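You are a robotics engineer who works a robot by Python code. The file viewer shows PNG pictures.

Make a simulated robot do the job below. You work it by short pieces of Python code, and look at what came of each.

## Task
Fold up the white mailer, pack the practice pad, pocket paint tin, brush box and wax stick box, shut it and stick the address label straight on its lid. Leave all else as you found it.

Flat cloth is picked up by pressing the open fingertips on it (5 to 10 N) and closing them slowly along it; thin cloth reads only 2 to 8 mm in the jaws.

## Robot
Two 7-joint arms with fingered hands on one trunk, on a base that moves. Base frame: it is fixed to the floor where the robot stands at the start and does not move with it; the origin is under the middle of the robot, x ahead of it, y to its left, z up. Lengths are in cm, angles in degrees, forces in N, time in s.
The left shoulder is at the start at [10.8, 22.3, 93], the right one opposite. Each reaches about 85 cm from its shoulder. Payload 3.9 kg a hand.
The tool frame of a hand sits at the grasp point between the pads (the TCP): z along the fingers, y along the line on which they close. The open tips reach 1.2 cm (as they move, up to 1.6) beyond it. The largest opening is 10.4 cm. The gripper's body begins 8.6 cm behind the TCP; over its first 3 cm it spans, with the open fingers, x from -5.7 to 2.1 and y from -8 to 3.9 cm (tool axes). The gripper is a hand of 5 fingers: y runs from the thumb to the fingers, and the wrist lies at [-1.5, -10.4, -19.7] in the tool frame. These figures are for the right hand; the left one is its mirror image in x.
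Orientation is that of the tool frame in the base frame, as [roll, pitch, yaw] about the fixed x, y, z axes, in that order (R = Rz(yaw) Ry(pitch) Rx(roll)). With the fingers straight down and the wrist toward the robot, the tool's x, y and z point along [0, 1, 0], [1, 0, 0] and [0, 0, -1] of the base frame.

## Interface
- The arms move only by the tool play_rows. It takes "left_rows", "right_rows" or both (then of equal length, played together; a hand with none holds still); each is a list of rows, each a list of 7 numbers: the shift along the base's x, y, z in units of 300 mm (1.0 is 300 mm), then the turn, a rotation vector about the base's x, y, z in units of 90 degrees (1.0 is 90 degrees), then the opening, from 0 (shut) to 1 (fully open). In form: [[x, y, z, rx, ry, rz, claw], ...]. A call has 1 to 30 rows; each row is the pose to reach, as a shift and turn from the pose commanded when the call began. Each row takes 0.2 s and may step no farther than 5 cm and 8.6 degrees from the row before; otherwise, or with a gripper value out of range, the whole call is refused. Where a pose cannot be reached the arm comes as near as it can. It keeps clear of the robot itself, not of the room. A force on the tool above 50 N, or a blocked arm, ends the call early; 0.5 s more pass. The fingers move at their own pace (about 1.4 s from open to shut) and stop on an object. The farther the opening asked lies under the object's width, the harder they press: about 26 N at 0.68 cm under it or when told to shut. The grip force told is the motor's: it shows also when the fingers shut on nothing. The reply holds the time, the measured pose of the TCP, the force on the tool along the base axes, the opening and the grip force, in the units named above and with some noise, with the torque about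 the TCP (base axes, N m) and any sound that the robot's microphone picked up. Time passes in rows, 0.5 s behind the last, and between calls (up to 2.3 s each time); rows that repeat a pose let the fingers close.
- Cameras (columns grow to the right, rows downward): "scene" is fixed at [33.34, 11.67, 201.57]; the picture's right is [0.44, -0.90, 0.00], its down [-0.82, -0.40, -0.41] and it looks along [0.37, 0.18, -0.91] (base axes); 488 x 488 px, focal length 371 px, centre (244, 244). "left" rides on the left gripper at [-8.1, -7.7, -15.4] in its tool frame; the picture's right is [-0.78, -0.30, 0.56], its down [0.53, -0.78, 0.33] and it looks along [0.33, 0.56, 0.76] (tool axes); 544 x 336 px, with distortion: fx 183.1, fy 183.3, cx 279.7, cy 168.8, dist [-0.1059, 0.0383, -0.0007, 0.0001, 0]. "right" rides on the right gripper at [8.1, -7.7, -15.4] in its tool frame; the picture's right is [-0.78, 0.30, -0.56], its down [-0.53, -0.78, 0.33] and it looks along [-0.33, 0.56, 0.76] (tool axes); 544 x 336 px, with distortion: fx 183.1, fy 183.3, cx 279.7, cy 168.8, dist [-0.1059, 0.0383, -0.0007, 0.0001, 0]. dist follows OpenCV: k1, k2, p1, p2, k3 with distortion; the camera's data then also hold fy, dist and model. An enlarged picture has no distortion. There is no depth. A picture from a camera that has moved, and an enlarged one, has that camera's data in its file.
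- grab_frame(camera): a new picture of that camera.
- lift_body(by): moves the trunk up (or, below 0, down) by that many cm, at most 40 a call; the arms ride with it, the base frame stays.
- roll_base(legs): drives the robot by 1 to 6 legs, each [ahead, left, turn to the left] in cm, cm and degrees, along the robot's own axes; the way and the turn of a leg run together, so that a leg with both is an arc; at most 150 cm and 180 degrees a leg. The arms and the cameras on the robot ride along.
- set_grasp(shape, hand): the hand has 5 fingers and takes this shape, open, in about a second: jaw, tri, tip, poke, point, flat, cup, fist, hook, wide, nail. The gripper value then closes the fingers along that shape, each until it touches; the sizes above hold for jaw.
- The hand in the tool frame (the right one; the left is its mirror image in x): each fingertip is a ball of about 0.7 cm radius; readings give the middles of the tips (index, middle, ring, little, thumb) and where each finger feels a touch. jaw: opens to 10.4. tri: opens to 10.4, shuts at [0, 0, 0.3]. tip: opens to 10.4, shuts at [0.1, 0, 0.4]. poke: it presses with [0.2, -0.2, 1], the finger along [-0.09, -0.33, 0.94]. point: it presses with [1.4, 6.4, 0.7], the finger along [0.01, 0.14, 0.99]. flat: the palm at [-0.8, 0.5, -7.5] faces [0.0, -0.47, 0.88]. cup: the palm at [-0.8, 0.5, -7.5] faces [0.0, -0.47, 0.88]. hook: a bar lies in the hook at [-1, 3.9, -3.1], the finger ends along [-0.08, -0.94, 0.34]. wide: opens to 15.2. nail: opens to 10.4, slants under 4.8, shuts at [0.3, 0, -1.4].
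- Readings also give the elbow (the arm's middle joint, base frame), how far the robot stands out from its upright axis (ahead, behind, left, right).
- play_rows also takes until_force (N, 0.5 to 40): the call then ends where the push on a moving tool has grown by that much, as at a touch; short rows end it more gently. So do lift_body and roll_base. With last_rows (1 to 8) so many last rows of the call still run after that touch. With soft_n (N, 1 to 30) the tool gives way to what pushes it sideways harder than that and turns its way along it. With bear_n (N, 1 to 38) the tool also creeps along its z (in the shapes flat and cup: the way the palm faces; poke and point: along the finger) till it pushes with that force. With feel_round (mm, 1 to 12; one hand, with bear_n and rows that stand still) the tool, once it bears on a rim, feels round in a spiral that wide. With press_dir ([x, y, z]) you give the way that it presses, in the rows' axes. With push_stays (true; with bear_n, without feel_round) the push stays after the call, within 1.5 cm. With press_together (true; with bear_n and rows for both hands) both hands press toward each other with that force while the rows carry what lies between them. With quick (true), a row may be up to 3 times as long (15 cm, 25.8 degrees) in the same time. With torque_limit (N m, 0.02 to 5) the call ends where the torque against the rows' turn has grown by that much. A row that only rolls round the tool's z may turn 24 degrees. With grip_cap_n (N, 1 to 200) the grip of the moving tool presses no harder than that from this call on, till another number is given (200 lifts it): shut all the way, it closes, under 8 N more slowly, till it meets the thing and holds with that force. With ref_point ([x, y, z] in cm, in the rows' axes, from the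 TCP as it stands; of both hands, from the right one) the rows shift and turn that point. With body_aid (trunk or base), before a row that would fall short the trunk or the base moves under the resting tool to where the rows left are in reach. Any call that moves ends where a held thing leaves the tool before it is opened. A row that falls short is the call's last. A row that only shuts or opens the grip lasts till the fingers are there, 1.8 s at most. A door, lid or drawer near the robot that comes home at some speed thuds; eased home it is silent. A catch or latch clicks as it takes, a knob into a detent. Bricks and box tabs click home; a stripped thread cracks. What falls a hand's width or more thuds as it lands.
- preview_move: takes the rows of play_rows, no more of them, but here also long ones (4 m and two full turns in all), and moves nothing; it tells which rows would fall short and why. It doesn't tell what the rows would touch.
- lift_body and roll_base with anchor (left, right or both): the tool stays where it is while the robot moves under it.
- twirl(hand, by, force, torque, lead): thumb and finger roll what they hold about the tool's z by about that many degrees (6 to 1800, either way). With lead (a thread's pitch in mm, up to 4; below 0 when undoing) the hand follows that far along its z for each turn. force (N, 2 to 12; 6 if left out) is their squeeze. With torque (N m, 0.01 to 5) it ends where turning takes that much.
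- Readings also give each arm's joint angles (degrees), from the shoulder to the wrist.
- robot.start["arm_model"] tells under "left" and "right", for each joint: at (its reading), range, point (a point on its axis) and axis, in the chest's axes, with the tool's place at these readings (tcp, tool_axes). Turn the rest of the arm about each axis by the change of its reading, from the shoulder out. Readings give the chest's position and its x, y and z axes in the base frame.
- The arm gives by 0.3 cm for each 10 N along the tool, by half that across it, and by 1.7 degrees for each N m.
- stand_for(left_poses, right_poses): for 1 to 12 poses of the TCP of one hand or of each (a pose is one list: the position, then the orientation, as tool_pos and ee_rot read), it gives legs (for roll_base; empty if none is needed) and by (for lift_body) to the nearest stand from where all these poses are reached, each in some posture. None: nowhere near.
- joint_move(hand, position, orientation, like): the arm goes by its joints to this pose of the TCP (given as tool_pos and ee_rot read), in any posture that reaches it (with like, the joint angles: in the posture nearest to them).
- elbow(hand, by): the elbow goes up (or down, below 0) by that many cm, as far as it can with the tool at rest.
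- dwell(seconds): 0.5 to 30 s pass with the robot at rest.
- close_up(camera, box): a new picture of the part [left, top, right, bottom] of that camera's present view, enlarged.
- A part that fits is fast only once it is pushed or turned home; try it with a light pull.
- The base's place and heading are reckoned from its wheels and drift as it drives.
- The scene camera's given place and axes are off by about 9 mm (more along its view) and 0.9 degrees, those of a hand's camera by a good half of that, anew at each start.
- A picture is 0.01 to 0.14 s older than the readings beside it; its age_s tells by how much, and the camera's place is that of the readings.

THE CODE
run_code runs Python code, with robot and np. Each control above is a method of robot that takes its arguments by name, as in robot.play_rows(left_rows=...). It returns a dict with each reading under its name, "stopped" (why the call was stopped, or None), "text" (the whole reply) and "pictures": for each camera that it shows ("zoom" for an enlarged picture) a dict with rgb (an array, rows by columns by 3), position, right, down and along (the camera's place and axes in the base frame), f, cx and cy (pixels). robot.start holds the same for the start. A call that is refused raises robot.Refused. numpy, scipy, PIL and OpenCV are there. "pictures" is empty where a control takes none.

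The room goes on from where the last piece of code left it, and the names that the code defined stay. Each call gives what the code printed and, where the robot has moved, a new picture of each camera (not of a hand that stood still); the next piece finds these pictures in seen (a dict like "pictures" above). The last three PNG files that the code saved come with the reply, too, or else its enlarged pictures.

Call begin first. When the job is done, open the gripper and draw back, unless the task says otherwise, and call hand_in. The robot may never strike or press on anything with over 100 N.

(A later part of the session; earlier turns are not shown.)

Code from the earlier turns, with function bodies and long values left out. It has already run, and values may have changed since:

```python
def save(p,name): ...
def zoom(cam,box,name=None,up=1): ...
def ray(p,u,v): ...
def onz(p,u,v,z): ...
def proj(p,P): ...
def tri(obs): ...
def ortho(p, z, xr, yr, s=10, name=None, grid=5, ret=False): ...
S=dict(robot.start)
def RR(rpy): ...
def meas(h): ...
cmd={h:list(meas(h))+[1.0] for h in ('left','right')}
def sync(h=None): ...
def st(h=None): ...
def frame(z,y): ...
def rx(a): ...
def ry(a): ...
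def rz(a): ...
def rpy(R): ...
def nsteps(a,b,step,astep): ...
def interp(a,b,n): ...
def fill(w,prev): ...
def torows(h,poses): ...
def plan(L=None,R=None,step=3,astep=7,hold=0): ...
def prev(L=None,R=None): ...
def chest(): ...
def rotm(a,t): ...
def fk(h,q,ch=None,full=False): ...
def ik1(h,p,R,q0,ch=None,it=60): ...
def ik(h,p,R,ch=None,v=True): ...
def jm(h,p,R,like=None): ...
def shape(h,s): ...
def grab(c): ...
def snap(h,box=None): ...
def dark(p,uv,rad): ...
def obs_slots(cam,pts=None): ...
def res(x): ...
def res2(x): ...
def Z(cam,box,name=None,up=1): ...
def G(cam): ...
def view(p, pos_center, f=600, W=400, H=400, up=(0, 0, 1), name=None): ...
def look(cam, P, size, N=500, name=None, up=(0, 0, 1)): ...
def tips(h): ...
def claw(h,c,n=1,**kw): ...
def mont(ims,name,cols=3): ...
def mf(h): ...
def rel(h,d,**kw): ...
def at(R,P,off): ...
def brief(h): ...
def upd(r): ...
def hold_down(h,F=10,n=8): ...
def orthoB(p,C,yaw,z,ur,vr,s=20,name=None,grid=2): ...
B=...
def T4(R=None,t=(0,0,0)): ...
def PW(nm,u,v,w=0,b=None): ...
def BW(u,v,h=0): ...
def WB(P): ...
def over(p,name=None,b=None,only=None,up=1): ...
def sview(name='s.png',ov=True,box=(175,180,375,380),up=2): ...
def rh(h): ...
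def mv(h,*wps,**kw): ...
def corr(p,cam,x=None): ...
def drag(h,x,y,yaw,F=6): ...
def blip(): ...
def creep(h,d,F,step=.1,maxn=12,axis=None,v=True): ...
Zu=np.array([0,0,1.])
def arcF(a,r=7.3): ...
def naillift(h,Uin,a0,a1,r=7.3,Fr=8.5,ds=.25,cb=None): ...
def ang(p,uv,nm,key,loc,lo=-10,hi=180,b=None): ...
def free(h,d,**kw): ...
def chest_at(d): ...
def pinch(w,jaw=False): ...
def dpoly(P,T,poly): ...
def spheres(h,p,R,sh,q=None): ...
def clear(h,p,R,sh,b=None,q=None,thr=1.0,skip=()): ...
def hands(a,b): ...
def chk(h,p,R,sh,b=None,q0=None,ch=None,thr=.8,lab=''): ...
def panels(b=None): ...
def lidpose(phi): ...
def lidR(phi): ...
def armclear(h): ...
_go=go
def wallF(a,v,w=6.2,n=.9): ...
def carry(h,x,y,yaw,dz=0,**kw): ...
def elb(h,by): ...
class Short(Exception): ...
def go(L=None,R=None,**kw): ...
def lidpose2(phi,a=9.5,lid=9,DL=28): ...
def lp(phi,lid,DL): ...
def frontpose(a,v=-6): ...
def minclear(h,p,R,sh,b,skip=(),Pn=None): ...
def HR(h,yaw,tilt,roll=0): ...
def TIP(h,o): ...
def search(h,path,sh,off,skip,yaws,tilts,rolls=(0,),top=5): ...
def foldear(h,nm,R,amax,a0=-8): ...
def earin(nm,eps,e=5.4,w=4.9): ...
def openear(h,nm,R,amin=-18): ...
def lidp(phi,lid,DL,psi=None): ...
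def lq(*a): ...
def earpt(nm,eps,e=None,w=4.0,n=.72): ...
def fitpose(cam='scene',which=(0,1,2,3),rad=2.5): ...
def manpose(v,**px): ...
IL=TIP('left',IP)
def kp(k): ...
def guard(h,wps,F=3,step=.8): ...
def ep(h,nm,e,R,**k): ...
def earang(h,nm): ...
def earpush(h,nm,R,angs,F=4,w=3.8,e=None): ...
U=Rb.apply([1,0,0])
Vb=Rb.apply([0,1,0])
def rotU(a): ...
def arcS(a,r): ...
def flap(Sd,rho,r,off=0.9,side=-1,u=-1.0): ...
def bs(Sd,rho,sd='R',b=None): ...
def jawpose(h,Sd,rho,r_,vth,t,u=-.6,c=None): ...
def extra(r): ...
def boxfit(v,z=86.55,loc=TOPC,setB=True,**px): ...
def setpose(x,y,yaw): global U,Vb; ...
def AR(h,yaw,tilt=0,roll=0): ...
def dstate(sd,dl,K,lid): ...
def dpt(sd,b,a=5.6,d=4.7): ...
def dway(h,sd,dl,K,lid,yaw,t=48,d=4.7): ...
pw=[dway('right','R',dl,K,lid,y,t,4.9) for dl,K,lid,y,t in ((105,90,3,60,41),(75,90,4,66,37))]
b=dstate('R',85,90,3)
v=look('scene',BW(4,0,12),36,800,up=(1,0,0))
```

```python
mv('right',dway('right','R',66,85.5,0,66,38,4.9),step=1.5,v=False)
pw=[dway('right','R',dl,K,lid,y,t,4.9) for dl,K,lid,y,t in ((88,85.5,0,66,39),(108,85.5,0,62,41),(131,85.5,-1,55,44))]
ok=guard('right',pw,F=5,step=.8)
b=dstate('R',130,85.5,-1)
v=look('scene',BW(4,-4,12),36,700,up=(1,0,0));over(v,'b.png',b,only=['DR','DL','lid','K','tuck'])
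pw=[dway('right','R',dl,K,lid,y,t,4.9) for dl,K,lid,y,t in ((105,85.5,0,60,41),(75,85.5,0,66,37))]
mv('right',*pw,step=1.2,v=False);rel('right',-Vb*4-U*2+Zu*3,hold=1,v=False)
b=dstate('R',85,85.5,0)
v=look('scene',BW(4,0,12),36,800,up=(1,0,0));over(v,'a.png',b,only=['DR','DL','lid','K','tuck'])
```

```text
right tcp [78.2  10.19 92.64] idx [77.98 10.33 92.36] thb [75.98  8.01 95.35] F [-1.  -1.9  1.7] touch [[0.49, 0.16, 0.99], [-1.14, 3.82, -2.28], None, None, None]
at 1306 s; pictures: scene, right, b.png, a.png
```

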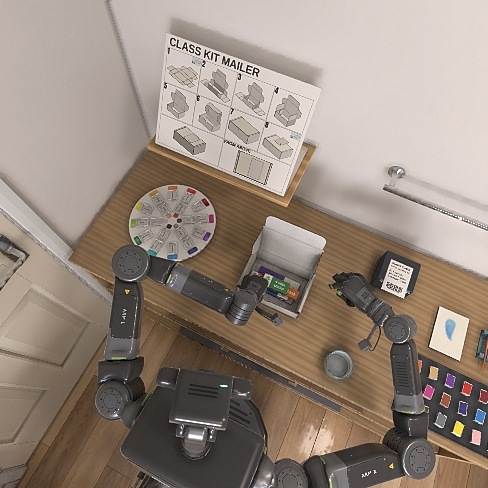

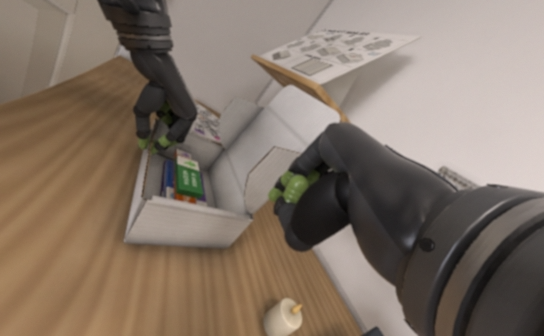

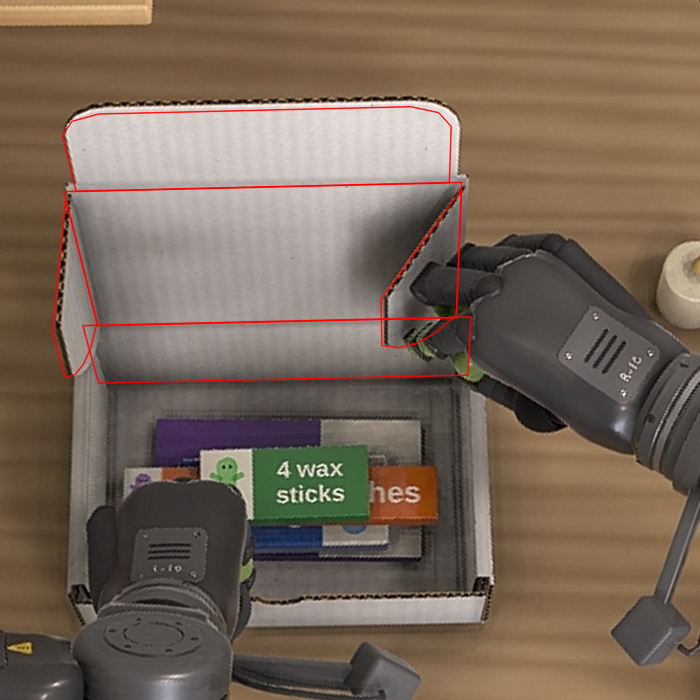

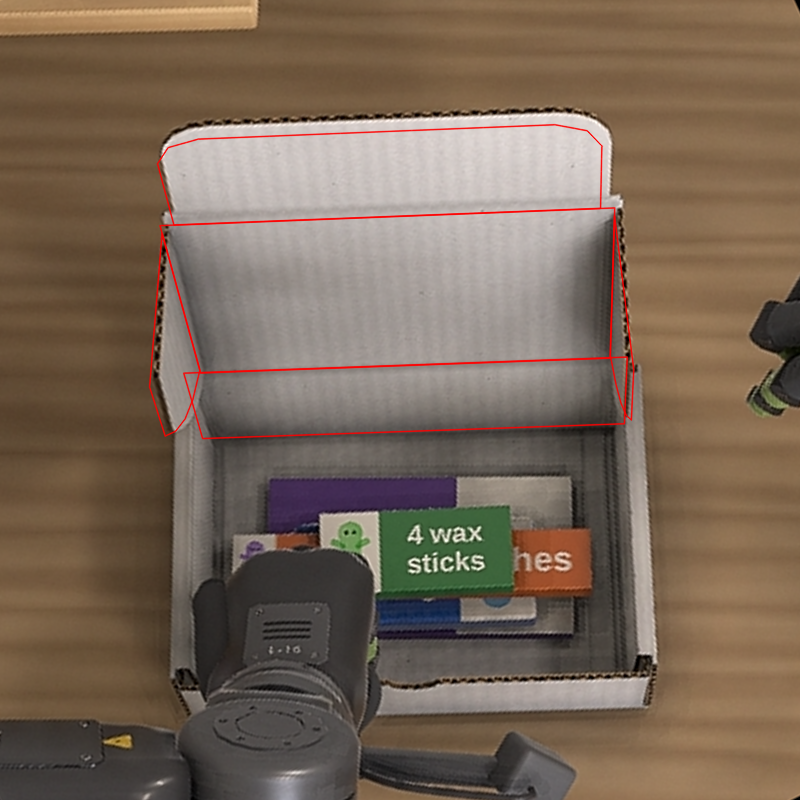

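```python
B.update(K=85.5,lid=-1,DL=86,DR=87)
sync('left');free('left',[0,0,0.8]);brief('left')
claw('left',0.25,3);free('left',[0,0,8])
mv('left',(BW(-6,18,17),HR('left',50,25)),v=False);shape('left','poke')
mv('right',(BW(-4,-18,24),HR('right',40,20)),v=False);shape('right','tri')
r=upd(robot.lift_body(by=8,anchor='both'));print(r['stopped'],S['chest position']);sync()
vb=look('scene',BW(0,0,8),36,800,'a.png',up=(1,0,0))
RHo=HR('left',58,45);pHo=at(RHo,BW(-3,10.65,7.95),IL)
chk('left',pHo,RHo,'poke',thr=1.2)
def tstate(K,lid,tau):
    b=dict(B);b.update(K=K,lid=lid,tuck=tau);return b
TP=[(85.5,-1,0,5),(88,0,12,25),(90,3,25,42),(90,5,40,56),(90,5,60,70),(90,4,78,80),(90,3,93,86)]
def tway(K,lid,tau,t,r_=5.0,v_=-1.0):
    R=HR('right',0,t);return at(R,PW('tuck',r_,v_,0,tstate(K,lid,tau)),[0,-.15,.33]),R
q=None
for s in TP:
    p,R=tway(*s);q=chk('right',p,R,pinch(.3),tstate(*s[:3]),q0=q,thr=1.0);print('    ',hands((pHo,RHo,'poke'),(p,R,pinch(.3))))
```

```text
left tcp [66.41 21.06 84.82] idx [66.86 20.2  84.4 ] thb [65.5  20.84 84.47] F [ 0.54 -1.17  1.69] touch [[-0.76, -0.01, 0.59], [0.59, -0.05, 0.4], None, None, [-0.15, -0.4, 0.24]]
left poke [[-0.18, 0.34, 0.48], [0.92, -0.22, -4.49], [2.43, -0.68, -5.06], [4.0, -0.85, -5.5], [-1.12, 0.14, -3.9]] 0.0 None
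right tri [[0.77, 5.44, 0.36], [-0.79, 5.3, 0.38], [-2.43, -0.7, -5.5], [-3.64, -0.87, -6.23], [0.0, -5.6, 0.31]] 9.39 None
None [16.72, 17.58, 109.73]
 left [70.9 28.8 87.5] [ 40  47 -39 100 112 -28 -56] err 0.0 m 44 [(0.1, 'I', 'SL'), (0.1, 'I', 'TL'), (0.3, 'I', 'IL'), (0.5, 'I', 'FL')]
 right [ 83.8  16.9 105.5] [111   7 -87  58  67 -75  52] err 0.0 m 30 [(-0.2, 'T', 'tuck'), (0.2, 'I', 'tuck'), (0.8, 'id', 'tuck')]
     (20.0, 'p2', 'T')
 right [ 81.2  16.9 105.5] [109  17 -90  87  42 -75  76] err 0.0 m 40 [(-0.3, 'T', 'tuck'), (0.2, 'I', 'tuck'), (0.7, 'id', 'tuck')]
     (18.2, 'p2', 'ti')
 right [ 78.1  16.9 105. ] [103  21 -91 104  17 -82  89] err 0.0 m 33 [(-0.3, 'T', 'tuck'), (0.2, 'I', 'tuck'), (0.7, 'id', 'tuck')]
     (15.4, 'k1', 'cam')
 right [ 76.4  16.8 104. ] [ 89  22 -87 111  -9 -87  88] err 0.0 m 28 [(-0.2, 'T', 'tuck'), (0.2, 'I', 'tuck'), (0.8, 'id', 'tuck')]
     (12.5, 'k1', 'cam')
 right [ 75.3  16.8 102.5] [ 70  21 -79 110 -39 -82  83] err 0.0 m 33 [(-0.2, 'T', 'tuck'), (0.2, 'I', 'tuck'), (1.0, 'id', 'tuck')]
     (9.9, 'k1', 'cam')
 right [ 75.1  16.8 101.1] [ 58  19 -73 105 -60 -73  87] err 0.0 m 39 [(-0.2, 'T', 'tuck'), (0.2, 'I', 'tuck')]
     (8.5, 'k1', 'cam')
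 right [75.3 16.8 99.9] [ 52  18 -70  99 -73 -68  93] err 0.0 m 41 [(-0.3, 'T', 'tuck'), (0.2, 'I', 'tuck')]
     (8.0, 'k1', 'cam')
at 1319 s; pictures: scene, right, left, a.png
```

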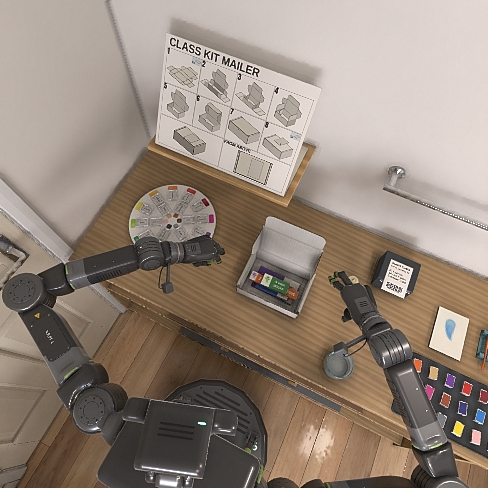

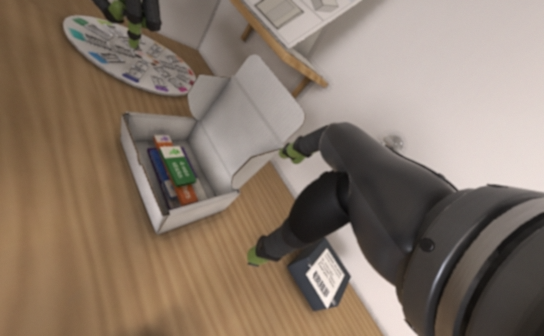

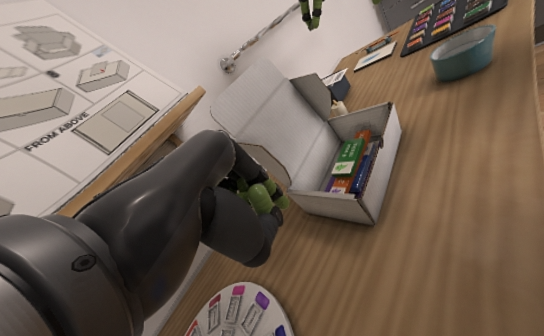

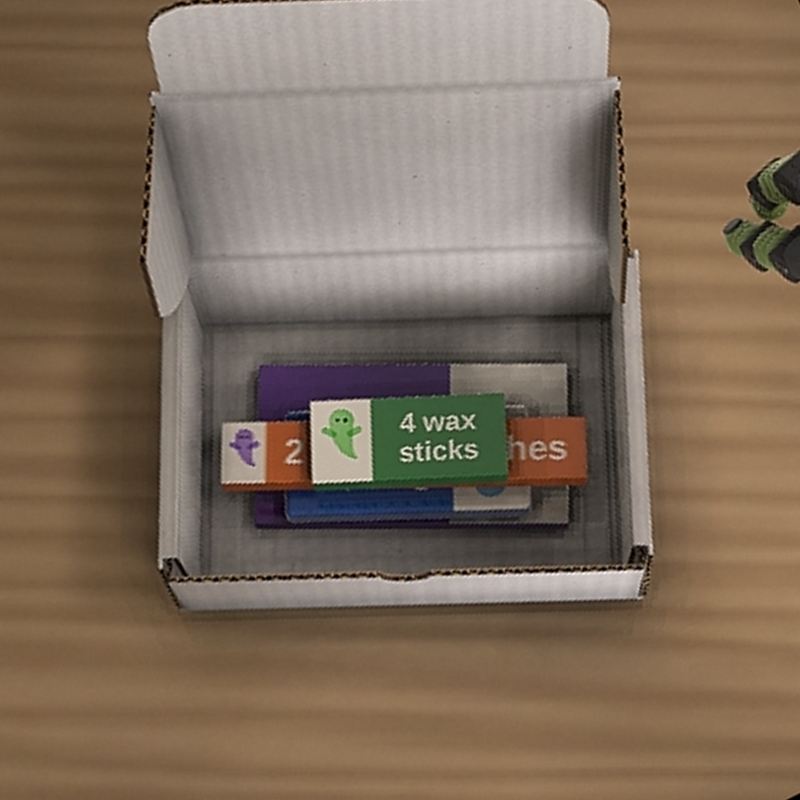

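```python
boxfit(vb,LF=(177,559),RF=(630,546))
RHo=HR('left',58,43)
mv('left',(at(RHo,BW(-3,12,12),IL),RHo),(at(RHo,BW(-3,10.65,9.6),IL),RHo),hold=2,v=False);brief('left');print(S['left_elbow'],armclear('left'),WB(tips('left')[0]))
v=look('left',BW(-3,10.5,8),10,600);over(v,'a.png',only=['TL','SL','IL'])
p,R=tway(*TP[0])
mv('right',(p+np.array([-8,-8,7.]),HR('right',15,12),0.4),(p+np.array([0,0,4.3]),R,0.4),hold=2,v=False);brief('right');st('right')
v=look('right',PW('tuck',5,-1),20,600);over(v,'b.png',only=['tuck','lid'])
v=look('left',PW('tuck',5,-1),24,600);over(v,'c.png',only=['tuck','lid'])
```

```text
[74.04 17.81  0.81] [ 0.   -0.07 -0.    0.07]
left tcp [70.83 28.6  89.12] idx [70.83 28.25 88.89] thb [68.68 30.86 91.97] F [ 0.37 -0.05 -0.65] touch None
[36.82, 66.42, 98.89] ((12.8, 'table'), array([37., 66., 99.])) [-3.06 10.48  9.59]
right tcp [ 83.71  16.81 109.77] idx [ 86.48  17.63 109.56] thb [ 80.88  16.78 109.34] F [0.31 0.09 0.09] touch None
right p [83.71, 16.81, 109.77] r [175.2, 0.3, 90.6] F [0.0, 0.6, 0.5] w 4.24 g 0.1 j [116, 6, -87, 54, 72, -77, 49]
at 1324 s; pictures: scene, right, left, a.png, b.png, c.png
```

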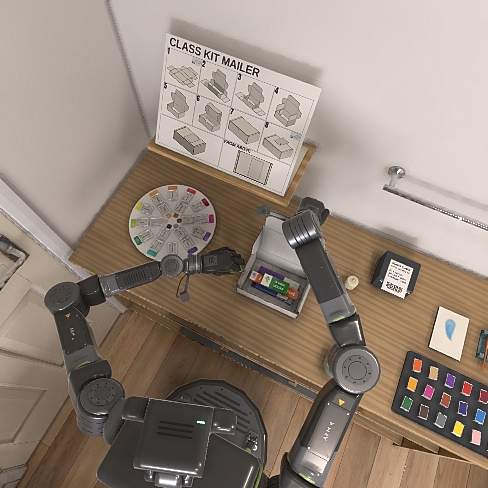

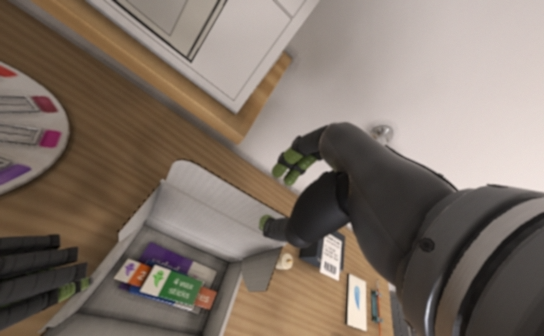

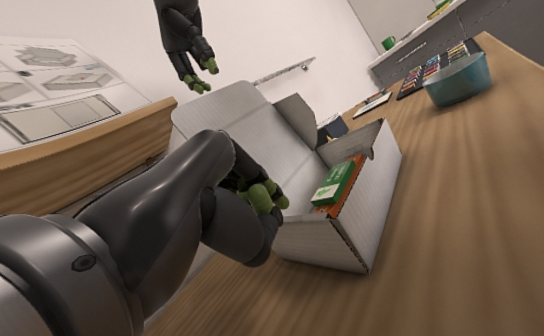

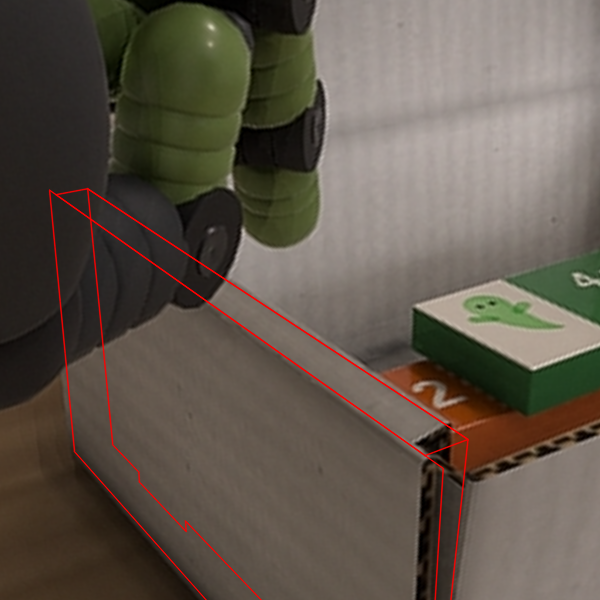

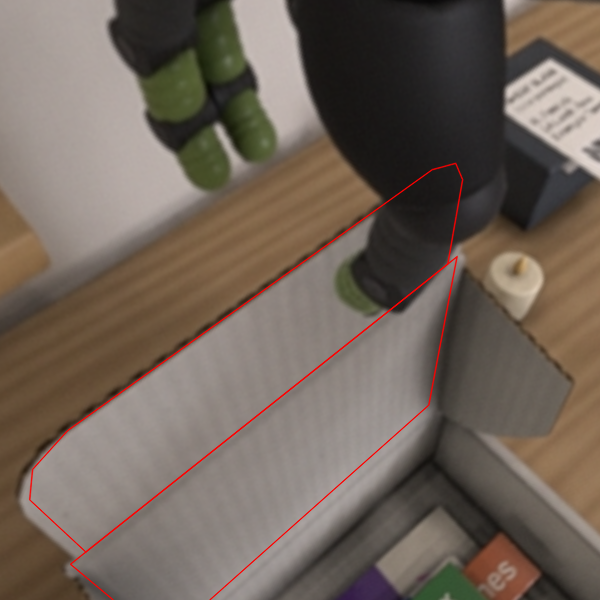

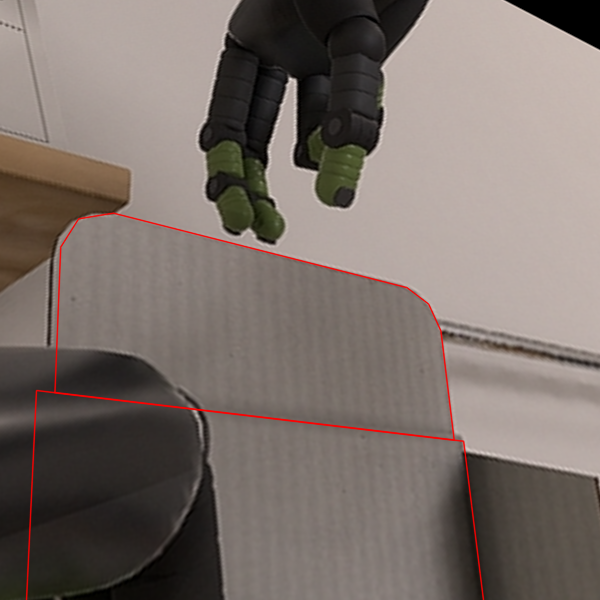

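```python
guard('left',[(at(RHo,BW(-3,10.9,9.3),IL),RHo),(at(RHo,BW(-3,10.9,7.5),IL),RHo)],F=3,step=.6)
hold_down('left',13,n=8);print(WB(tips('left')[0]),S['left_fingertips'][0])
p,R=tway(*TP[0])
ok=guard('right',[(p,R)],F=2.5,step=.8)
r=claw('right',0.0,6,grip_cap_n=22);brief('right');print(S['right_width'],extra(r))
v=look('left',PW('tuck',5,-1),24,600);over(v,'c.png',only=['tuck','lid'])
v=look('right',BW(-3,10.5,8),12,600);over(v,'a.png',only=['TL','SL','IL'])
```

```text
left tcp [70.93 29.2  87.19] idx [70.93 28.85 86.96] thb [68.79 31.46 90.04] F [-0.1  0.6  1.4] touch [[-0.29, 0.24, 0.96], None, None, None, None]
GUARD stopped in row 5 (left hand): the force on the tool changed 
None
left tcp [70.9  29.18 87.  ] idx [70.9  28.83 86.77] thb [68.75 31.47 89.82] F [-0.95  1.2  10.43] touch [[-0.5, 0.39, 0.94], None, None, None, None]
[-2.99 11.06  7.47] [-0.19, 0.06, 0.37]
right tcp [ 83.56  16.99 105.42] idx [ 86.33  17.81 105.21] thb [ 80.73  16.96 104.99] F [0.6 0.6 0.1] touch None
right tcp [ 83.66  16.77 105.46] idx [ 84.01  18.03 105.19] thb [ 82.86  16.78 105.19] F [-0.2  -0.31  0.03] touch [[1.29, -0.14, 0.34], [-1.4, -0.01, 0.14], None, None, [-0.04, -0.25, 0.48]]
0.0 []
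at 1333 s; pictures: scene, right, left, c.png, a.png
```

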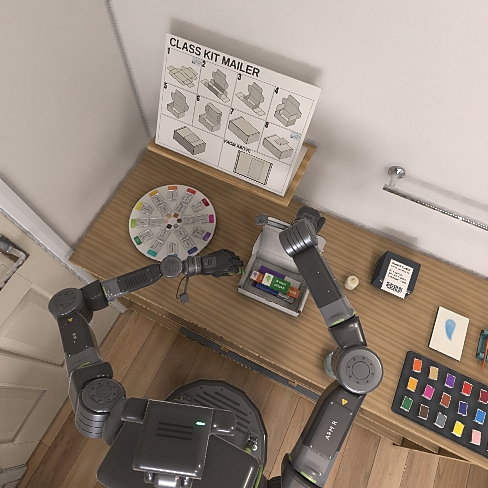

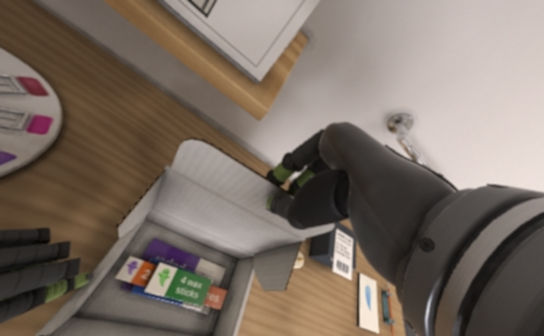

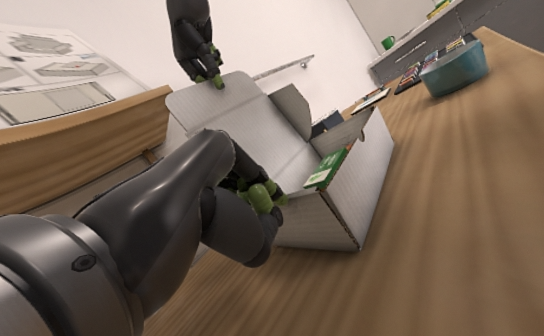

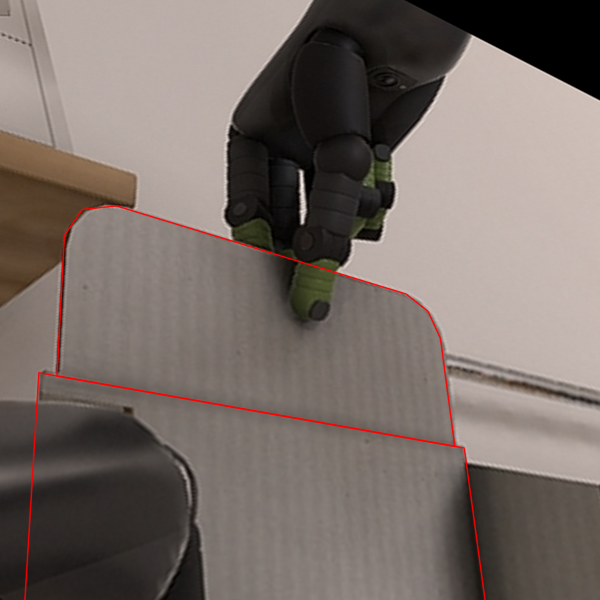

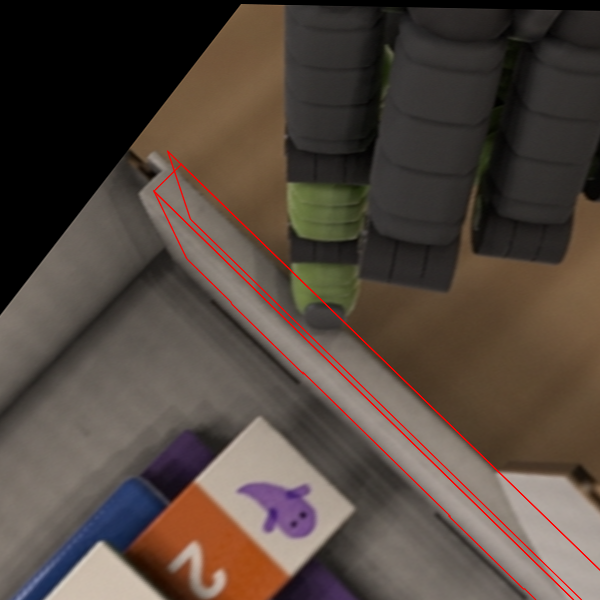

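```python
sync('left');free('left',[0,0,1.8]);free('left',-Vb*0.5);print(WB(tips('left')[0]))
guard('left',[(cmd['left'][0]-Zu*2.2,RHo)],F=3,step=.5)
hold_down('left',13,n=8);print(WB(tips('left')[0]),S['left_fingertips'][0])
r=_go(R=[tway(*s) for s in TP[1:4]],step=.7,astep=4,hold=1,until_force=18,v=False);print(extra(r));brief('right');print(S['right_torque'])
b=tstate(*TP[3][:3])
v=look('left',PW('tuck',0,0,0,b),26,700);over(v,'c.png',b,only=['tuck','lid','DL','DR'])
v=look('scene',BW(4,0,16),36,700,up=(1,0,0));over(v,'a.png',b,only=['tuck','lid','DL','DR','K'])
```

```text
[-3.26 10.44  8.45]
left tcp [70.98 28.57 87.49] idx [70.97 28.22 87.33] thb [68.84 30.83 90.34] F [-0.7  0.   0.1] touch [[-0.29, -0.18, 0.8], None, None, None, None]
GUARD stopped in row 4 (left hand): the force on the tool changed 
None
left tcp [70.87 28.75 87.07] idx [70.86 28.4  86.91] thb [68.71 31.03 89.89] F [-2.23  1.45 10.02] touch [[-0.45, 0.26, 0.91], None, None, None, None]
[-3.03 10.63  7.61] [-0.2, 0.1, 0.32]
[]
right tcp [ 76.14  16.76 104.4 ] idx [ 76.82  17.43 104.57] thb [ 75.9   16.64 103.68] F [-1.1 -4.1  3. ] touch [[0.66, 0.15, 0.33], [-0.67, 0.25, 0.22], None, None, [-0.05, -0.25, 0.38]]
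[0.01, 0.13, -0.04]
at 1342 s; pictures: scene, right, left, c.png, a.png
```

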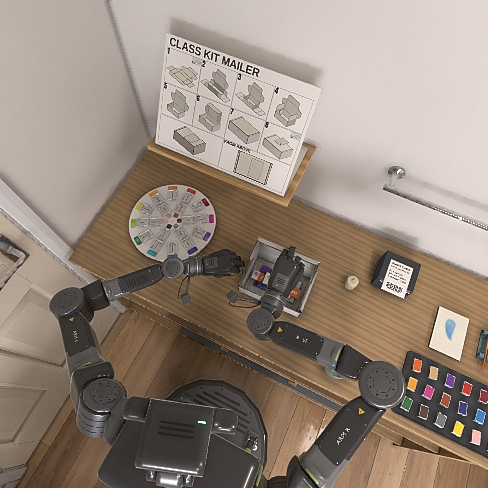

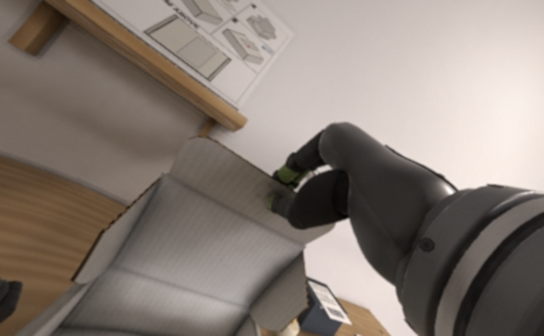

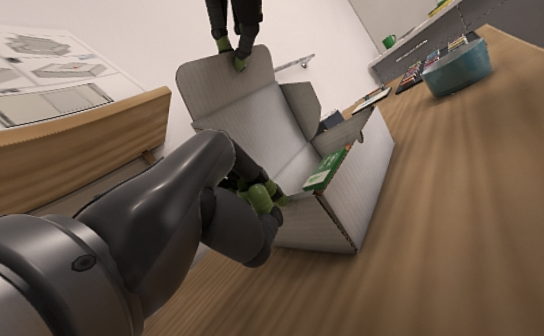

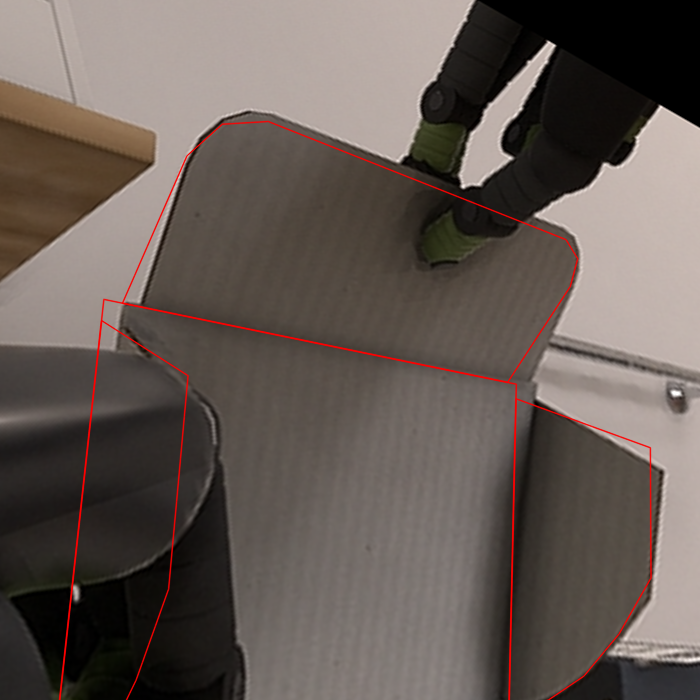

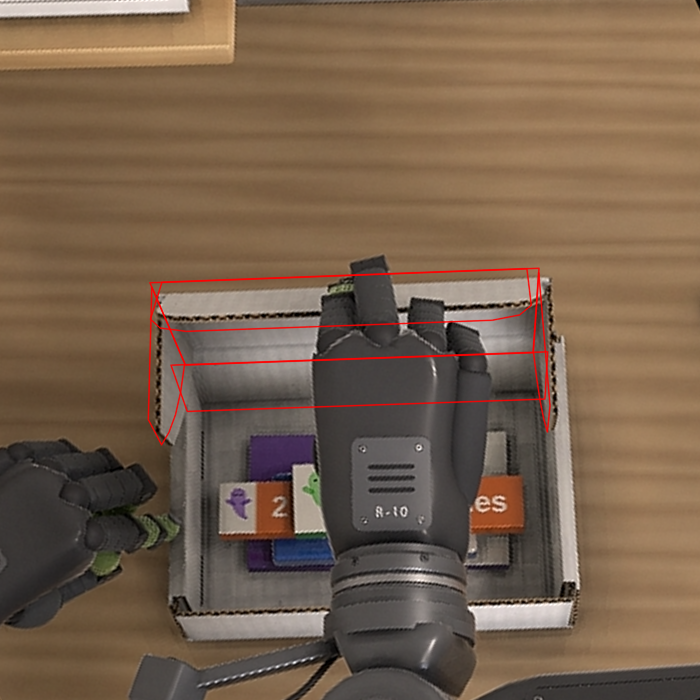

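```python
r=_go(R=[tway(*s,v_=-1.25) for s in TP[4:]],step=.7,astep=4,hold=1,until_force=12,v=False);print(extra(r));brief('right');print(S['right_torque'],S['right_elbow'],armclear('right'))
b=tstate(*TP[-1][:3])
v=look('left',PW('tuck',0,0,0,b),26,700);over(v,'c.png',b,only=['tuck','lid','DL','DR'])
v=look('scene',BW(4,0,16),36,700,up=(1,0,0));over(v,'a.png',b,only=['tuck','lid','DL','DR','K'])
```

```text
[]
right tcp [ 75.01  16.46 100.36] idx [ 75.43  17.25 100.75] thb [75.33 16.43 99.68] F [-0.3 -3.2  5.7] touch [[0.81, 0.09, 0.38], [-0.8, 0.13, 0.38], None, None, [0.04, -0.19, 0.17]]
[0.02, -0.03, 0.02] [52.78, -11.24, 106.12] ((7.1, 'table'), array([ 52., -12., 106.]))
at 1345 s; pictures: scene, right, c.png, a.png
```

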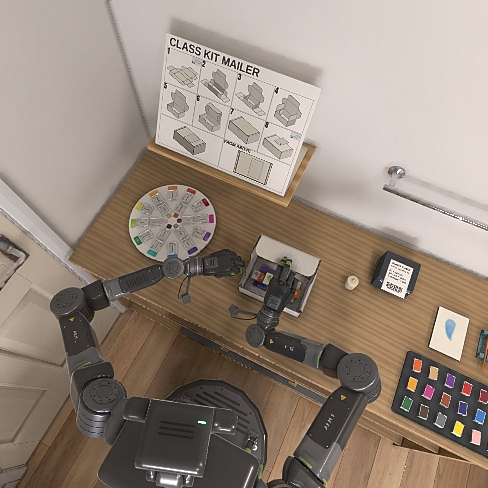

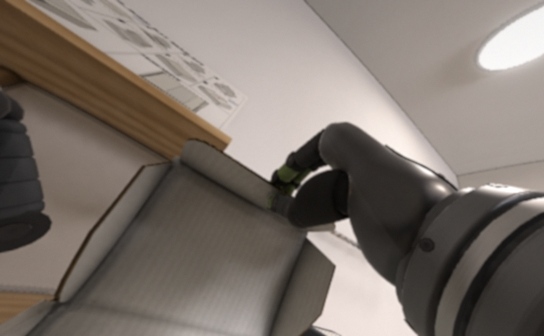

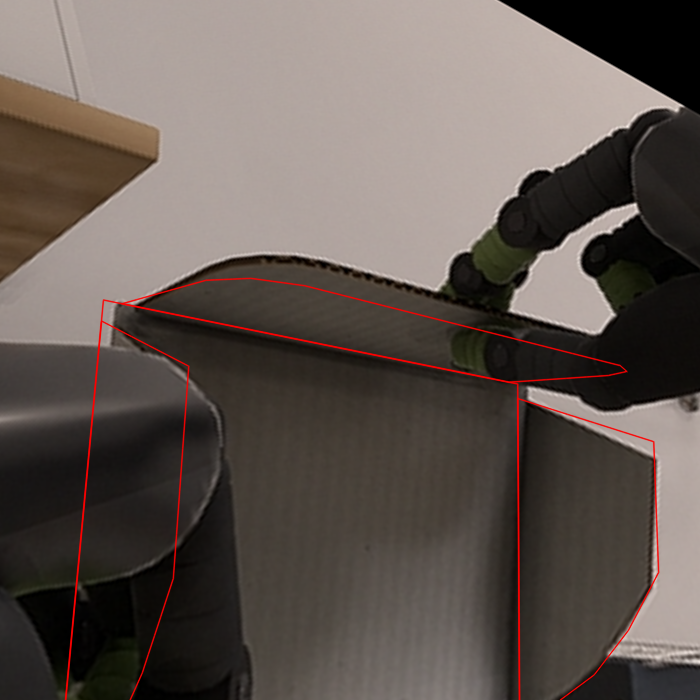

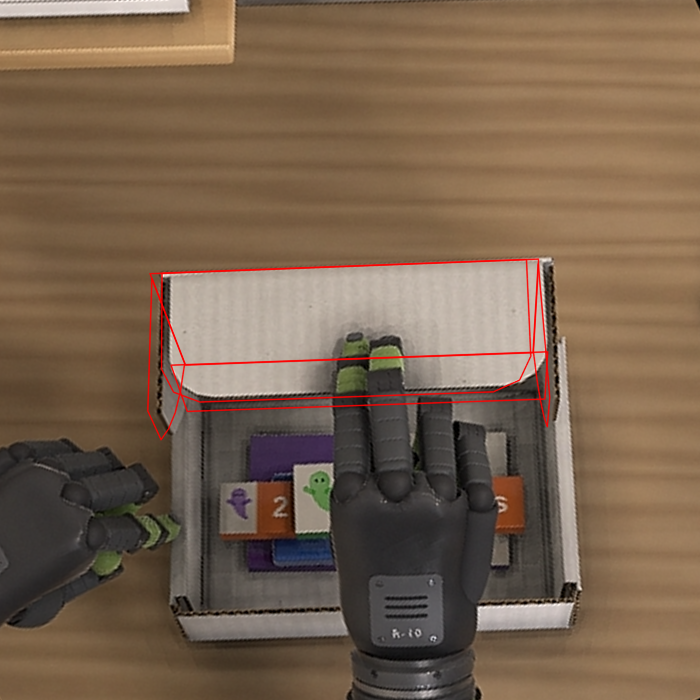

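```python
r=_go(R=[tway(90,3,106,92,v_=-1.45)],step=.7,astep=4,hold=1,until_force=8,v=False);print(extra(r));brief('right')
b=tstate(90,3,98)
v=look('left',PW('tuck',0,0,0,b),26,600);over(v,'c.png',b,only=['tuck','lid','DL','DR'])
r=_go(R=[tway(90,4,82,84,v_=-1.45),tway(90,4,64,70,v_=-1.45)],step=.9,astep=5,hold=2,v=False);print(extra(r));brief('right')
claw('right',0.4,3);R=cmd['right'][1]
rel('right',-R.apply([0,0,1])*6,hold=1,v=False)
b=tstate(90,4,64)
v=look('left',PW('tuck',0,0,0,b),26,600);over(v,'b.png',b,only=['tuck','lid','DL','DR'])
v=look('scene',BW(4,0,14),36,700,up=(1,0,0));over(v,'a.png',b,only=['tuck','lid','DL','DR','K','TL','TR'])
```

```text
[]
right tcp [75.09 16.59 99.25] idx [75.49 16.87 99.8 ] thb [75.48 16.56 98.6 ] F [-0.2  0.8  5.5] touch [[0.22, 0.19, 0.51], [-0.66, 0.16, 0.43], None, None, [-0.01, -0.21, 0.24]]
[]
right tcp [ 75.23  16.33 102.48] idx [ 75.88  17.21 102.76] thb [ 75.26  16.45 101.76] F [ 0.77 -1.73 -0.48] touch [[0.91, 0.04, 0.42], [-0.87, 0.1, 0.25], None, None, [0.04, -0.24, 0.34]]
at 1353 s; pictures: scene, right, c.png, b.png, a.png
```

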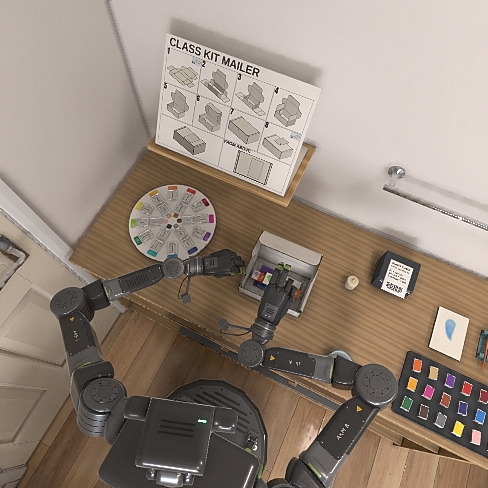

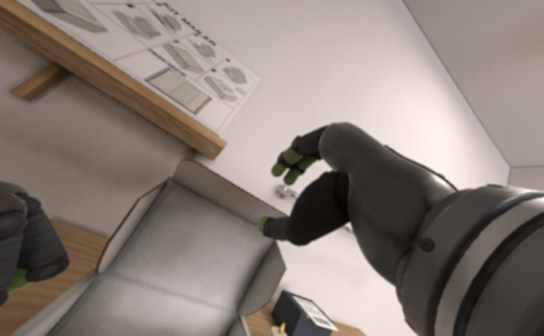

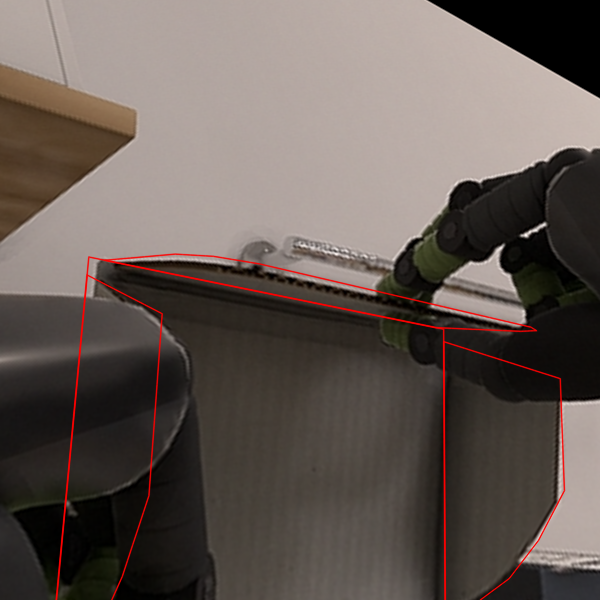

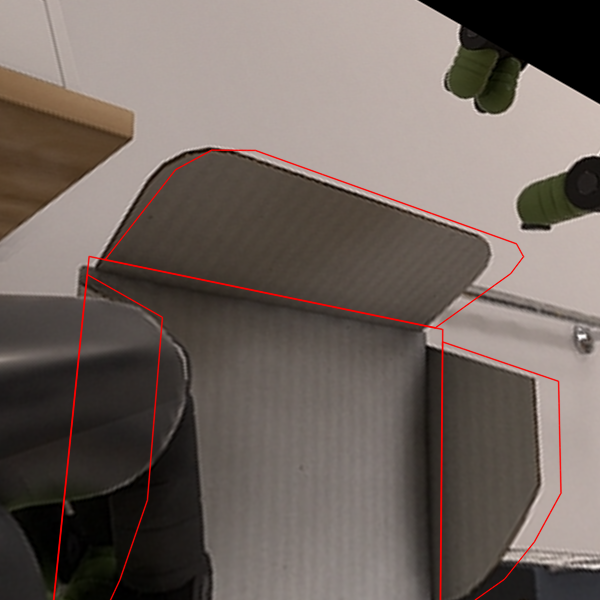

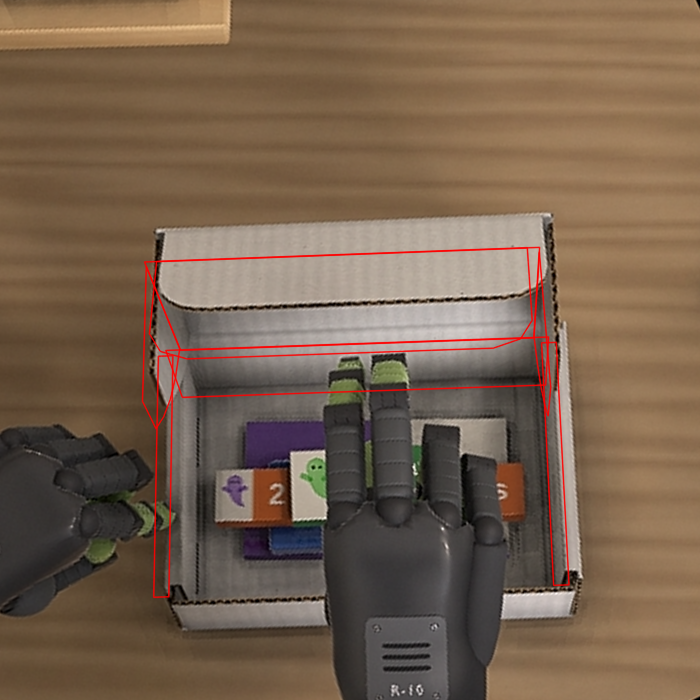

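```python
sync('left');free('left',[0,0,2.5]);free('left',Vb*3+Zu*1)
mv('right',(BW(-6,-16,27),HR('right',15,40),0.55),hold=1,v=False)
vb=look('scene',BW(0,0,8),34,900,'a.png',up=(1,0,0))
vl=look('left',BW(0,2,10),34,800,'b.png')
```

```text
at 1356 s; pictures: scene, right, left, a.png, b.png
```

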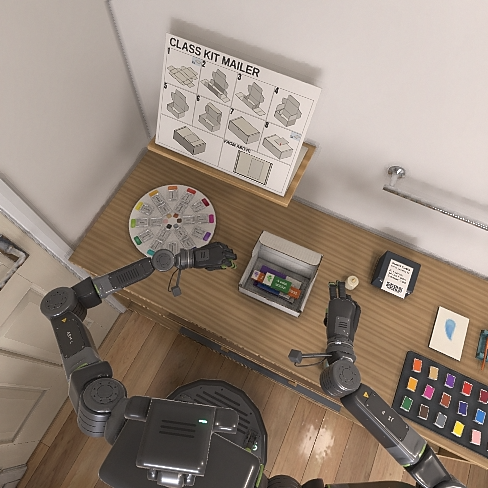

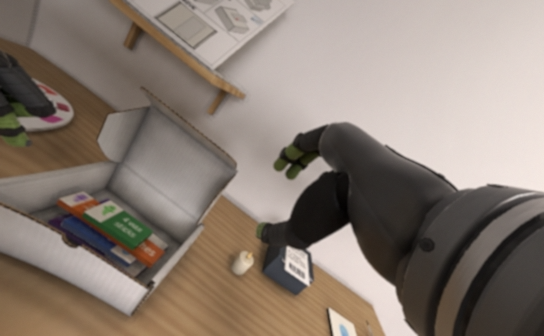

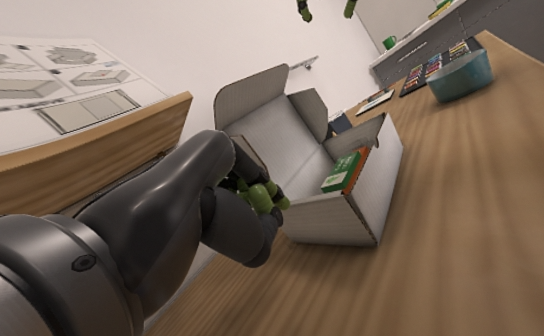

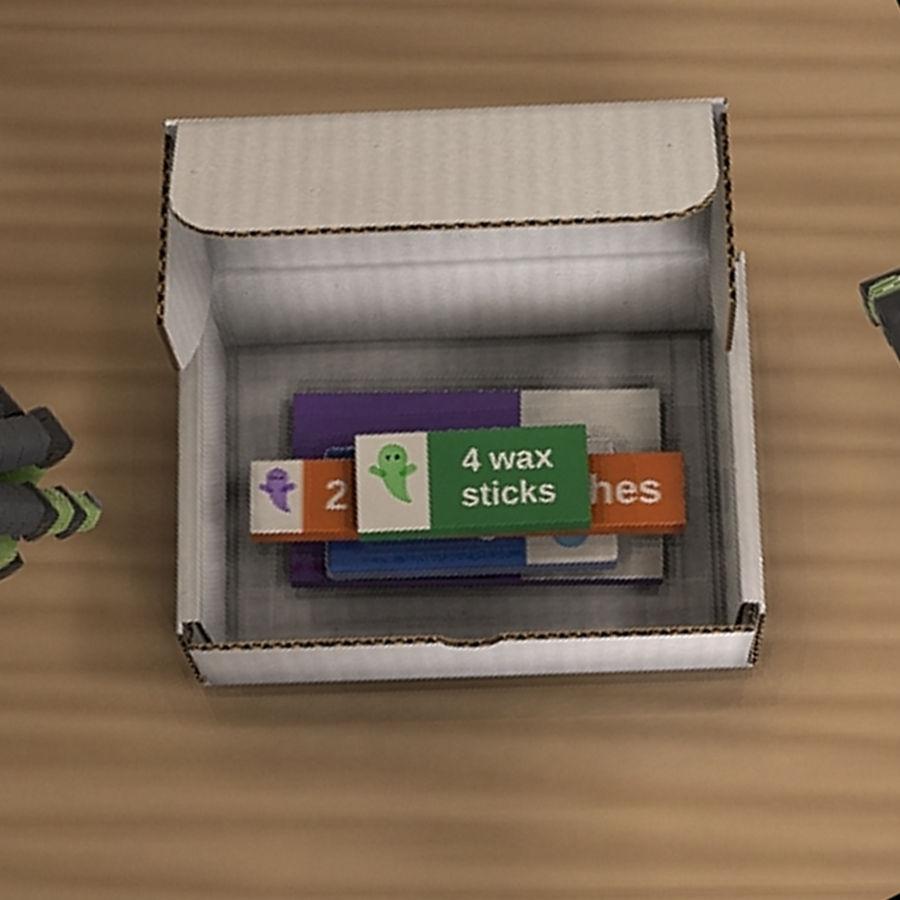

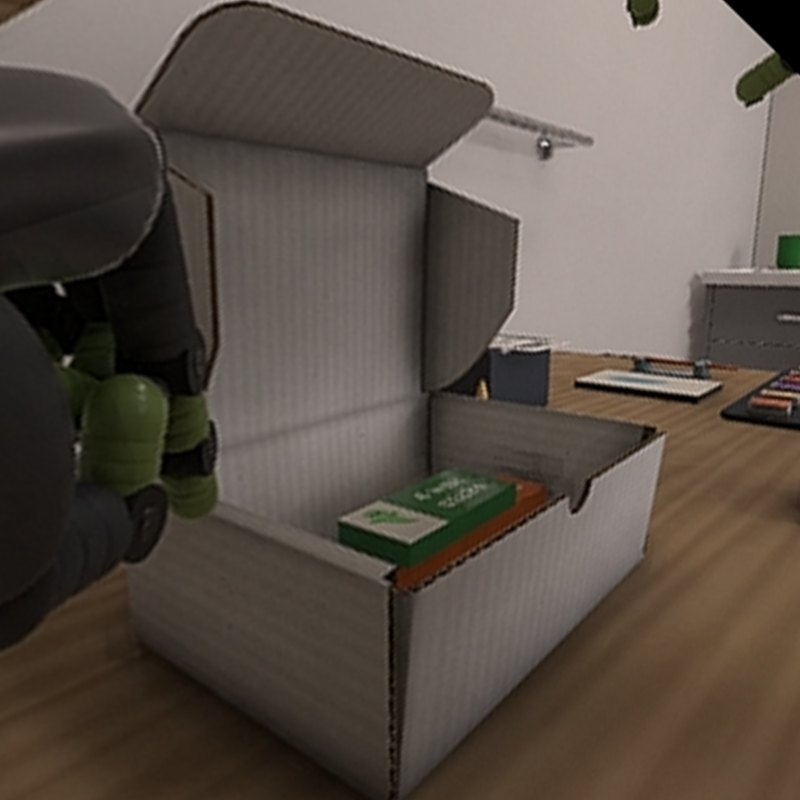

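```python
boxfit(vb,LF=(200,621),RF=(741,603));B.update(K=89,lid=0,tuck=61,F=85)
over(vb,'a.png');over(vl,'b.png')
def cstate(lam,tau,K=90):
    b=dict(B);b.update(K=K,lid=lam+90-K,tuck=tau,DL=89,DR=89);return b
def cway(lam,tau,r_,gap,K=90,D=7.0,v_=2.0,tmin=0):
    b=cstate(lam,tau,K);T=PW('tuck',r_,v_,-0.87,b)
    aa=np.linspace(6,24,721);Pf=np.array([PW('lid',0,v_,-0.8-gap,b)+(PW('lid',1,v_,0,b)-PW('lid',0,v_,0,b))*a for a in aa])
    i=np.argmin(np.abs(np.linalg.norm(Pf-T,axis=1)-D)+(aa>13.9+r_*np.cos(np.radians(tau)))*9);d=Pf[i]-T
    t=np.degrees(np.arctan2(d[2],d@U));t=max(t,tmin);c=(D-1.5)/10.4
    R=HR('right',0,t);return at(R,T,[0,-(.75+5.2*c),.3]),R,float(c),round(t),round(aa[i],1),b
RHo=HR('left',68,45);pHo=at(RHo,BW(-1,10.6,7.75),IL);chk('left',pHo,RHo,'poke',cstate(70,100),thr=1.2)
CP=[(0,60,5.6,3),(8,72,5.5,3),(20,85,5.3,2),(32,93,5.1,1.2),(45,98,5.0,.6),(56,100,4.9,.3),(63,100,4.8,.15),(68,100,4.8,.1)]
q=None
for s in CP:
    p,R,c,t,a,b=cway(*s,tmin=5);q=chk('right',p,R,pinch(c*10.4),b,q0=q,thr=.8,lab=str((s[:2],t,a)));print('     tip',WB(PW('tuck',6.75,0,0,b)).round(1),'thumb',WB(PW('tuck',s[2],0,-.87,b)).round(1),hands((pHo,RHo,'poke'),(p,R,pinch(c*10.4))))
```

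```text
[74.73 17.25  1.06] [ 0.   -0.12 -0.    0.12]
 left [73.5 28.2 87.3] [ 44  36 -31  85 114 -49 -65] err 0.0 m 50 [(-0.1, 'I', 'TL'), (-0.0, 'I', 'SL'), (0.1, 'I', 'DL'), (0.1, 'I', 'IL'), (0.8, 'id', 'DL'), (0.9, 'id', 'lid'), (1.0, 'I', 'FL')]
((0, 60), 5, np.float64(16.7)) right [ 80.9  19.4 104.4] [114   7 -90  66  68 -76  60] err 0.0 m 30 [(0.0, 'T', 'tuck'), (2.0, 'ip', 'shelf')]
     tip [ 1.4 -0.  24.3] thumb [ 2.8  0.  24.5] (13.9, 'p2', 'T')
((8, 72), 5, np.float64(15.6)) right [ 78.1  19.3 102.5] [113  11 -91  76  66 -78  67] err 0.0 m 34 [(0.0, 'T', 'tuck')]
     tip [-1.4  0.  22. ] thumb [ 0.   0.  22.6] (12.2, 'p2', 'T')
((20, 85), 14, np.float64(14.4)) right [ 75.1  19.3 100. ] [111  16 -94  93  54 -79  82] err 0.0 m 36 [(-0.0, 'T', 'tuck')]
     tip [-4.1  0.  18.3] thumb [-2.9  0.  19.6] (10.6, 'p2', 'T')
((32, 93), 25, np.float64(13.6)) right [72.9 19.2 97.6] [107  17 -97 106  36 -84  94] err 0.0 m 31 [(-0.0, 'T', 'tuck')]
     tip [-5.7  0.  14.9] thumb [-4.8 -0.  16.6] (10.0, 'p2', 'T')
((45, 98), 23, np.float64(11.4)) right [71.5 19.2 94.3] [104  17 -97 108  34 -86  96] err 0.0 m 29 [(-0.1, 'T', 'tuck'), (0.5, 'I', 'lid')]
     tip [-6.7  0.  11.5] thumb [-6.3  0.  13.4] (9.2, 'p2', 'I')
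((56, 100), 26, np.float64(10.4)) right [70.6 19.2 91.8] [ 98  17 -98 111  25 -89  98] err 0.0 m 26 [(-0.1, 'T', 'tuck'), (0.2, 'I', 'lid')]
     tip [-7.1  0.   8.6] thumb [-7.1  0.  10.7] (8.9, 'id', 'I')
((63, 100), 29, np.float64(10.0)) right [70.2 19.2 90.3] [ 93  18 -98 112  17 -91  98] err 0.0 m 24 [(-0.1, 'T', 'tuck'), (0.1, 'I', 'lid')]
     tip [-7.2  0.   6.9] thumb [-7.4  0.   9. ] (8.5, 'id', 'I')
((68, 100), 34, np.float64(10.0)) right [69.9 19.2 89.2] [ 85  18 -95 113   6 -94  95] err 0.0 m 21 [(-0.1, 'T', 'F'), (-0.1, 'T', 'tuck'), (0.1, 'I', 'lid'), (0.8, 'd2', 'lid'), (0.8, 'd2', 'tuck')]
     tip [-7.1 -0.   5.6] thumb [-7.5  0.   7.7] (8.2, 'I', 'I')
at 1356 s; pictures: a.png, b.png
```

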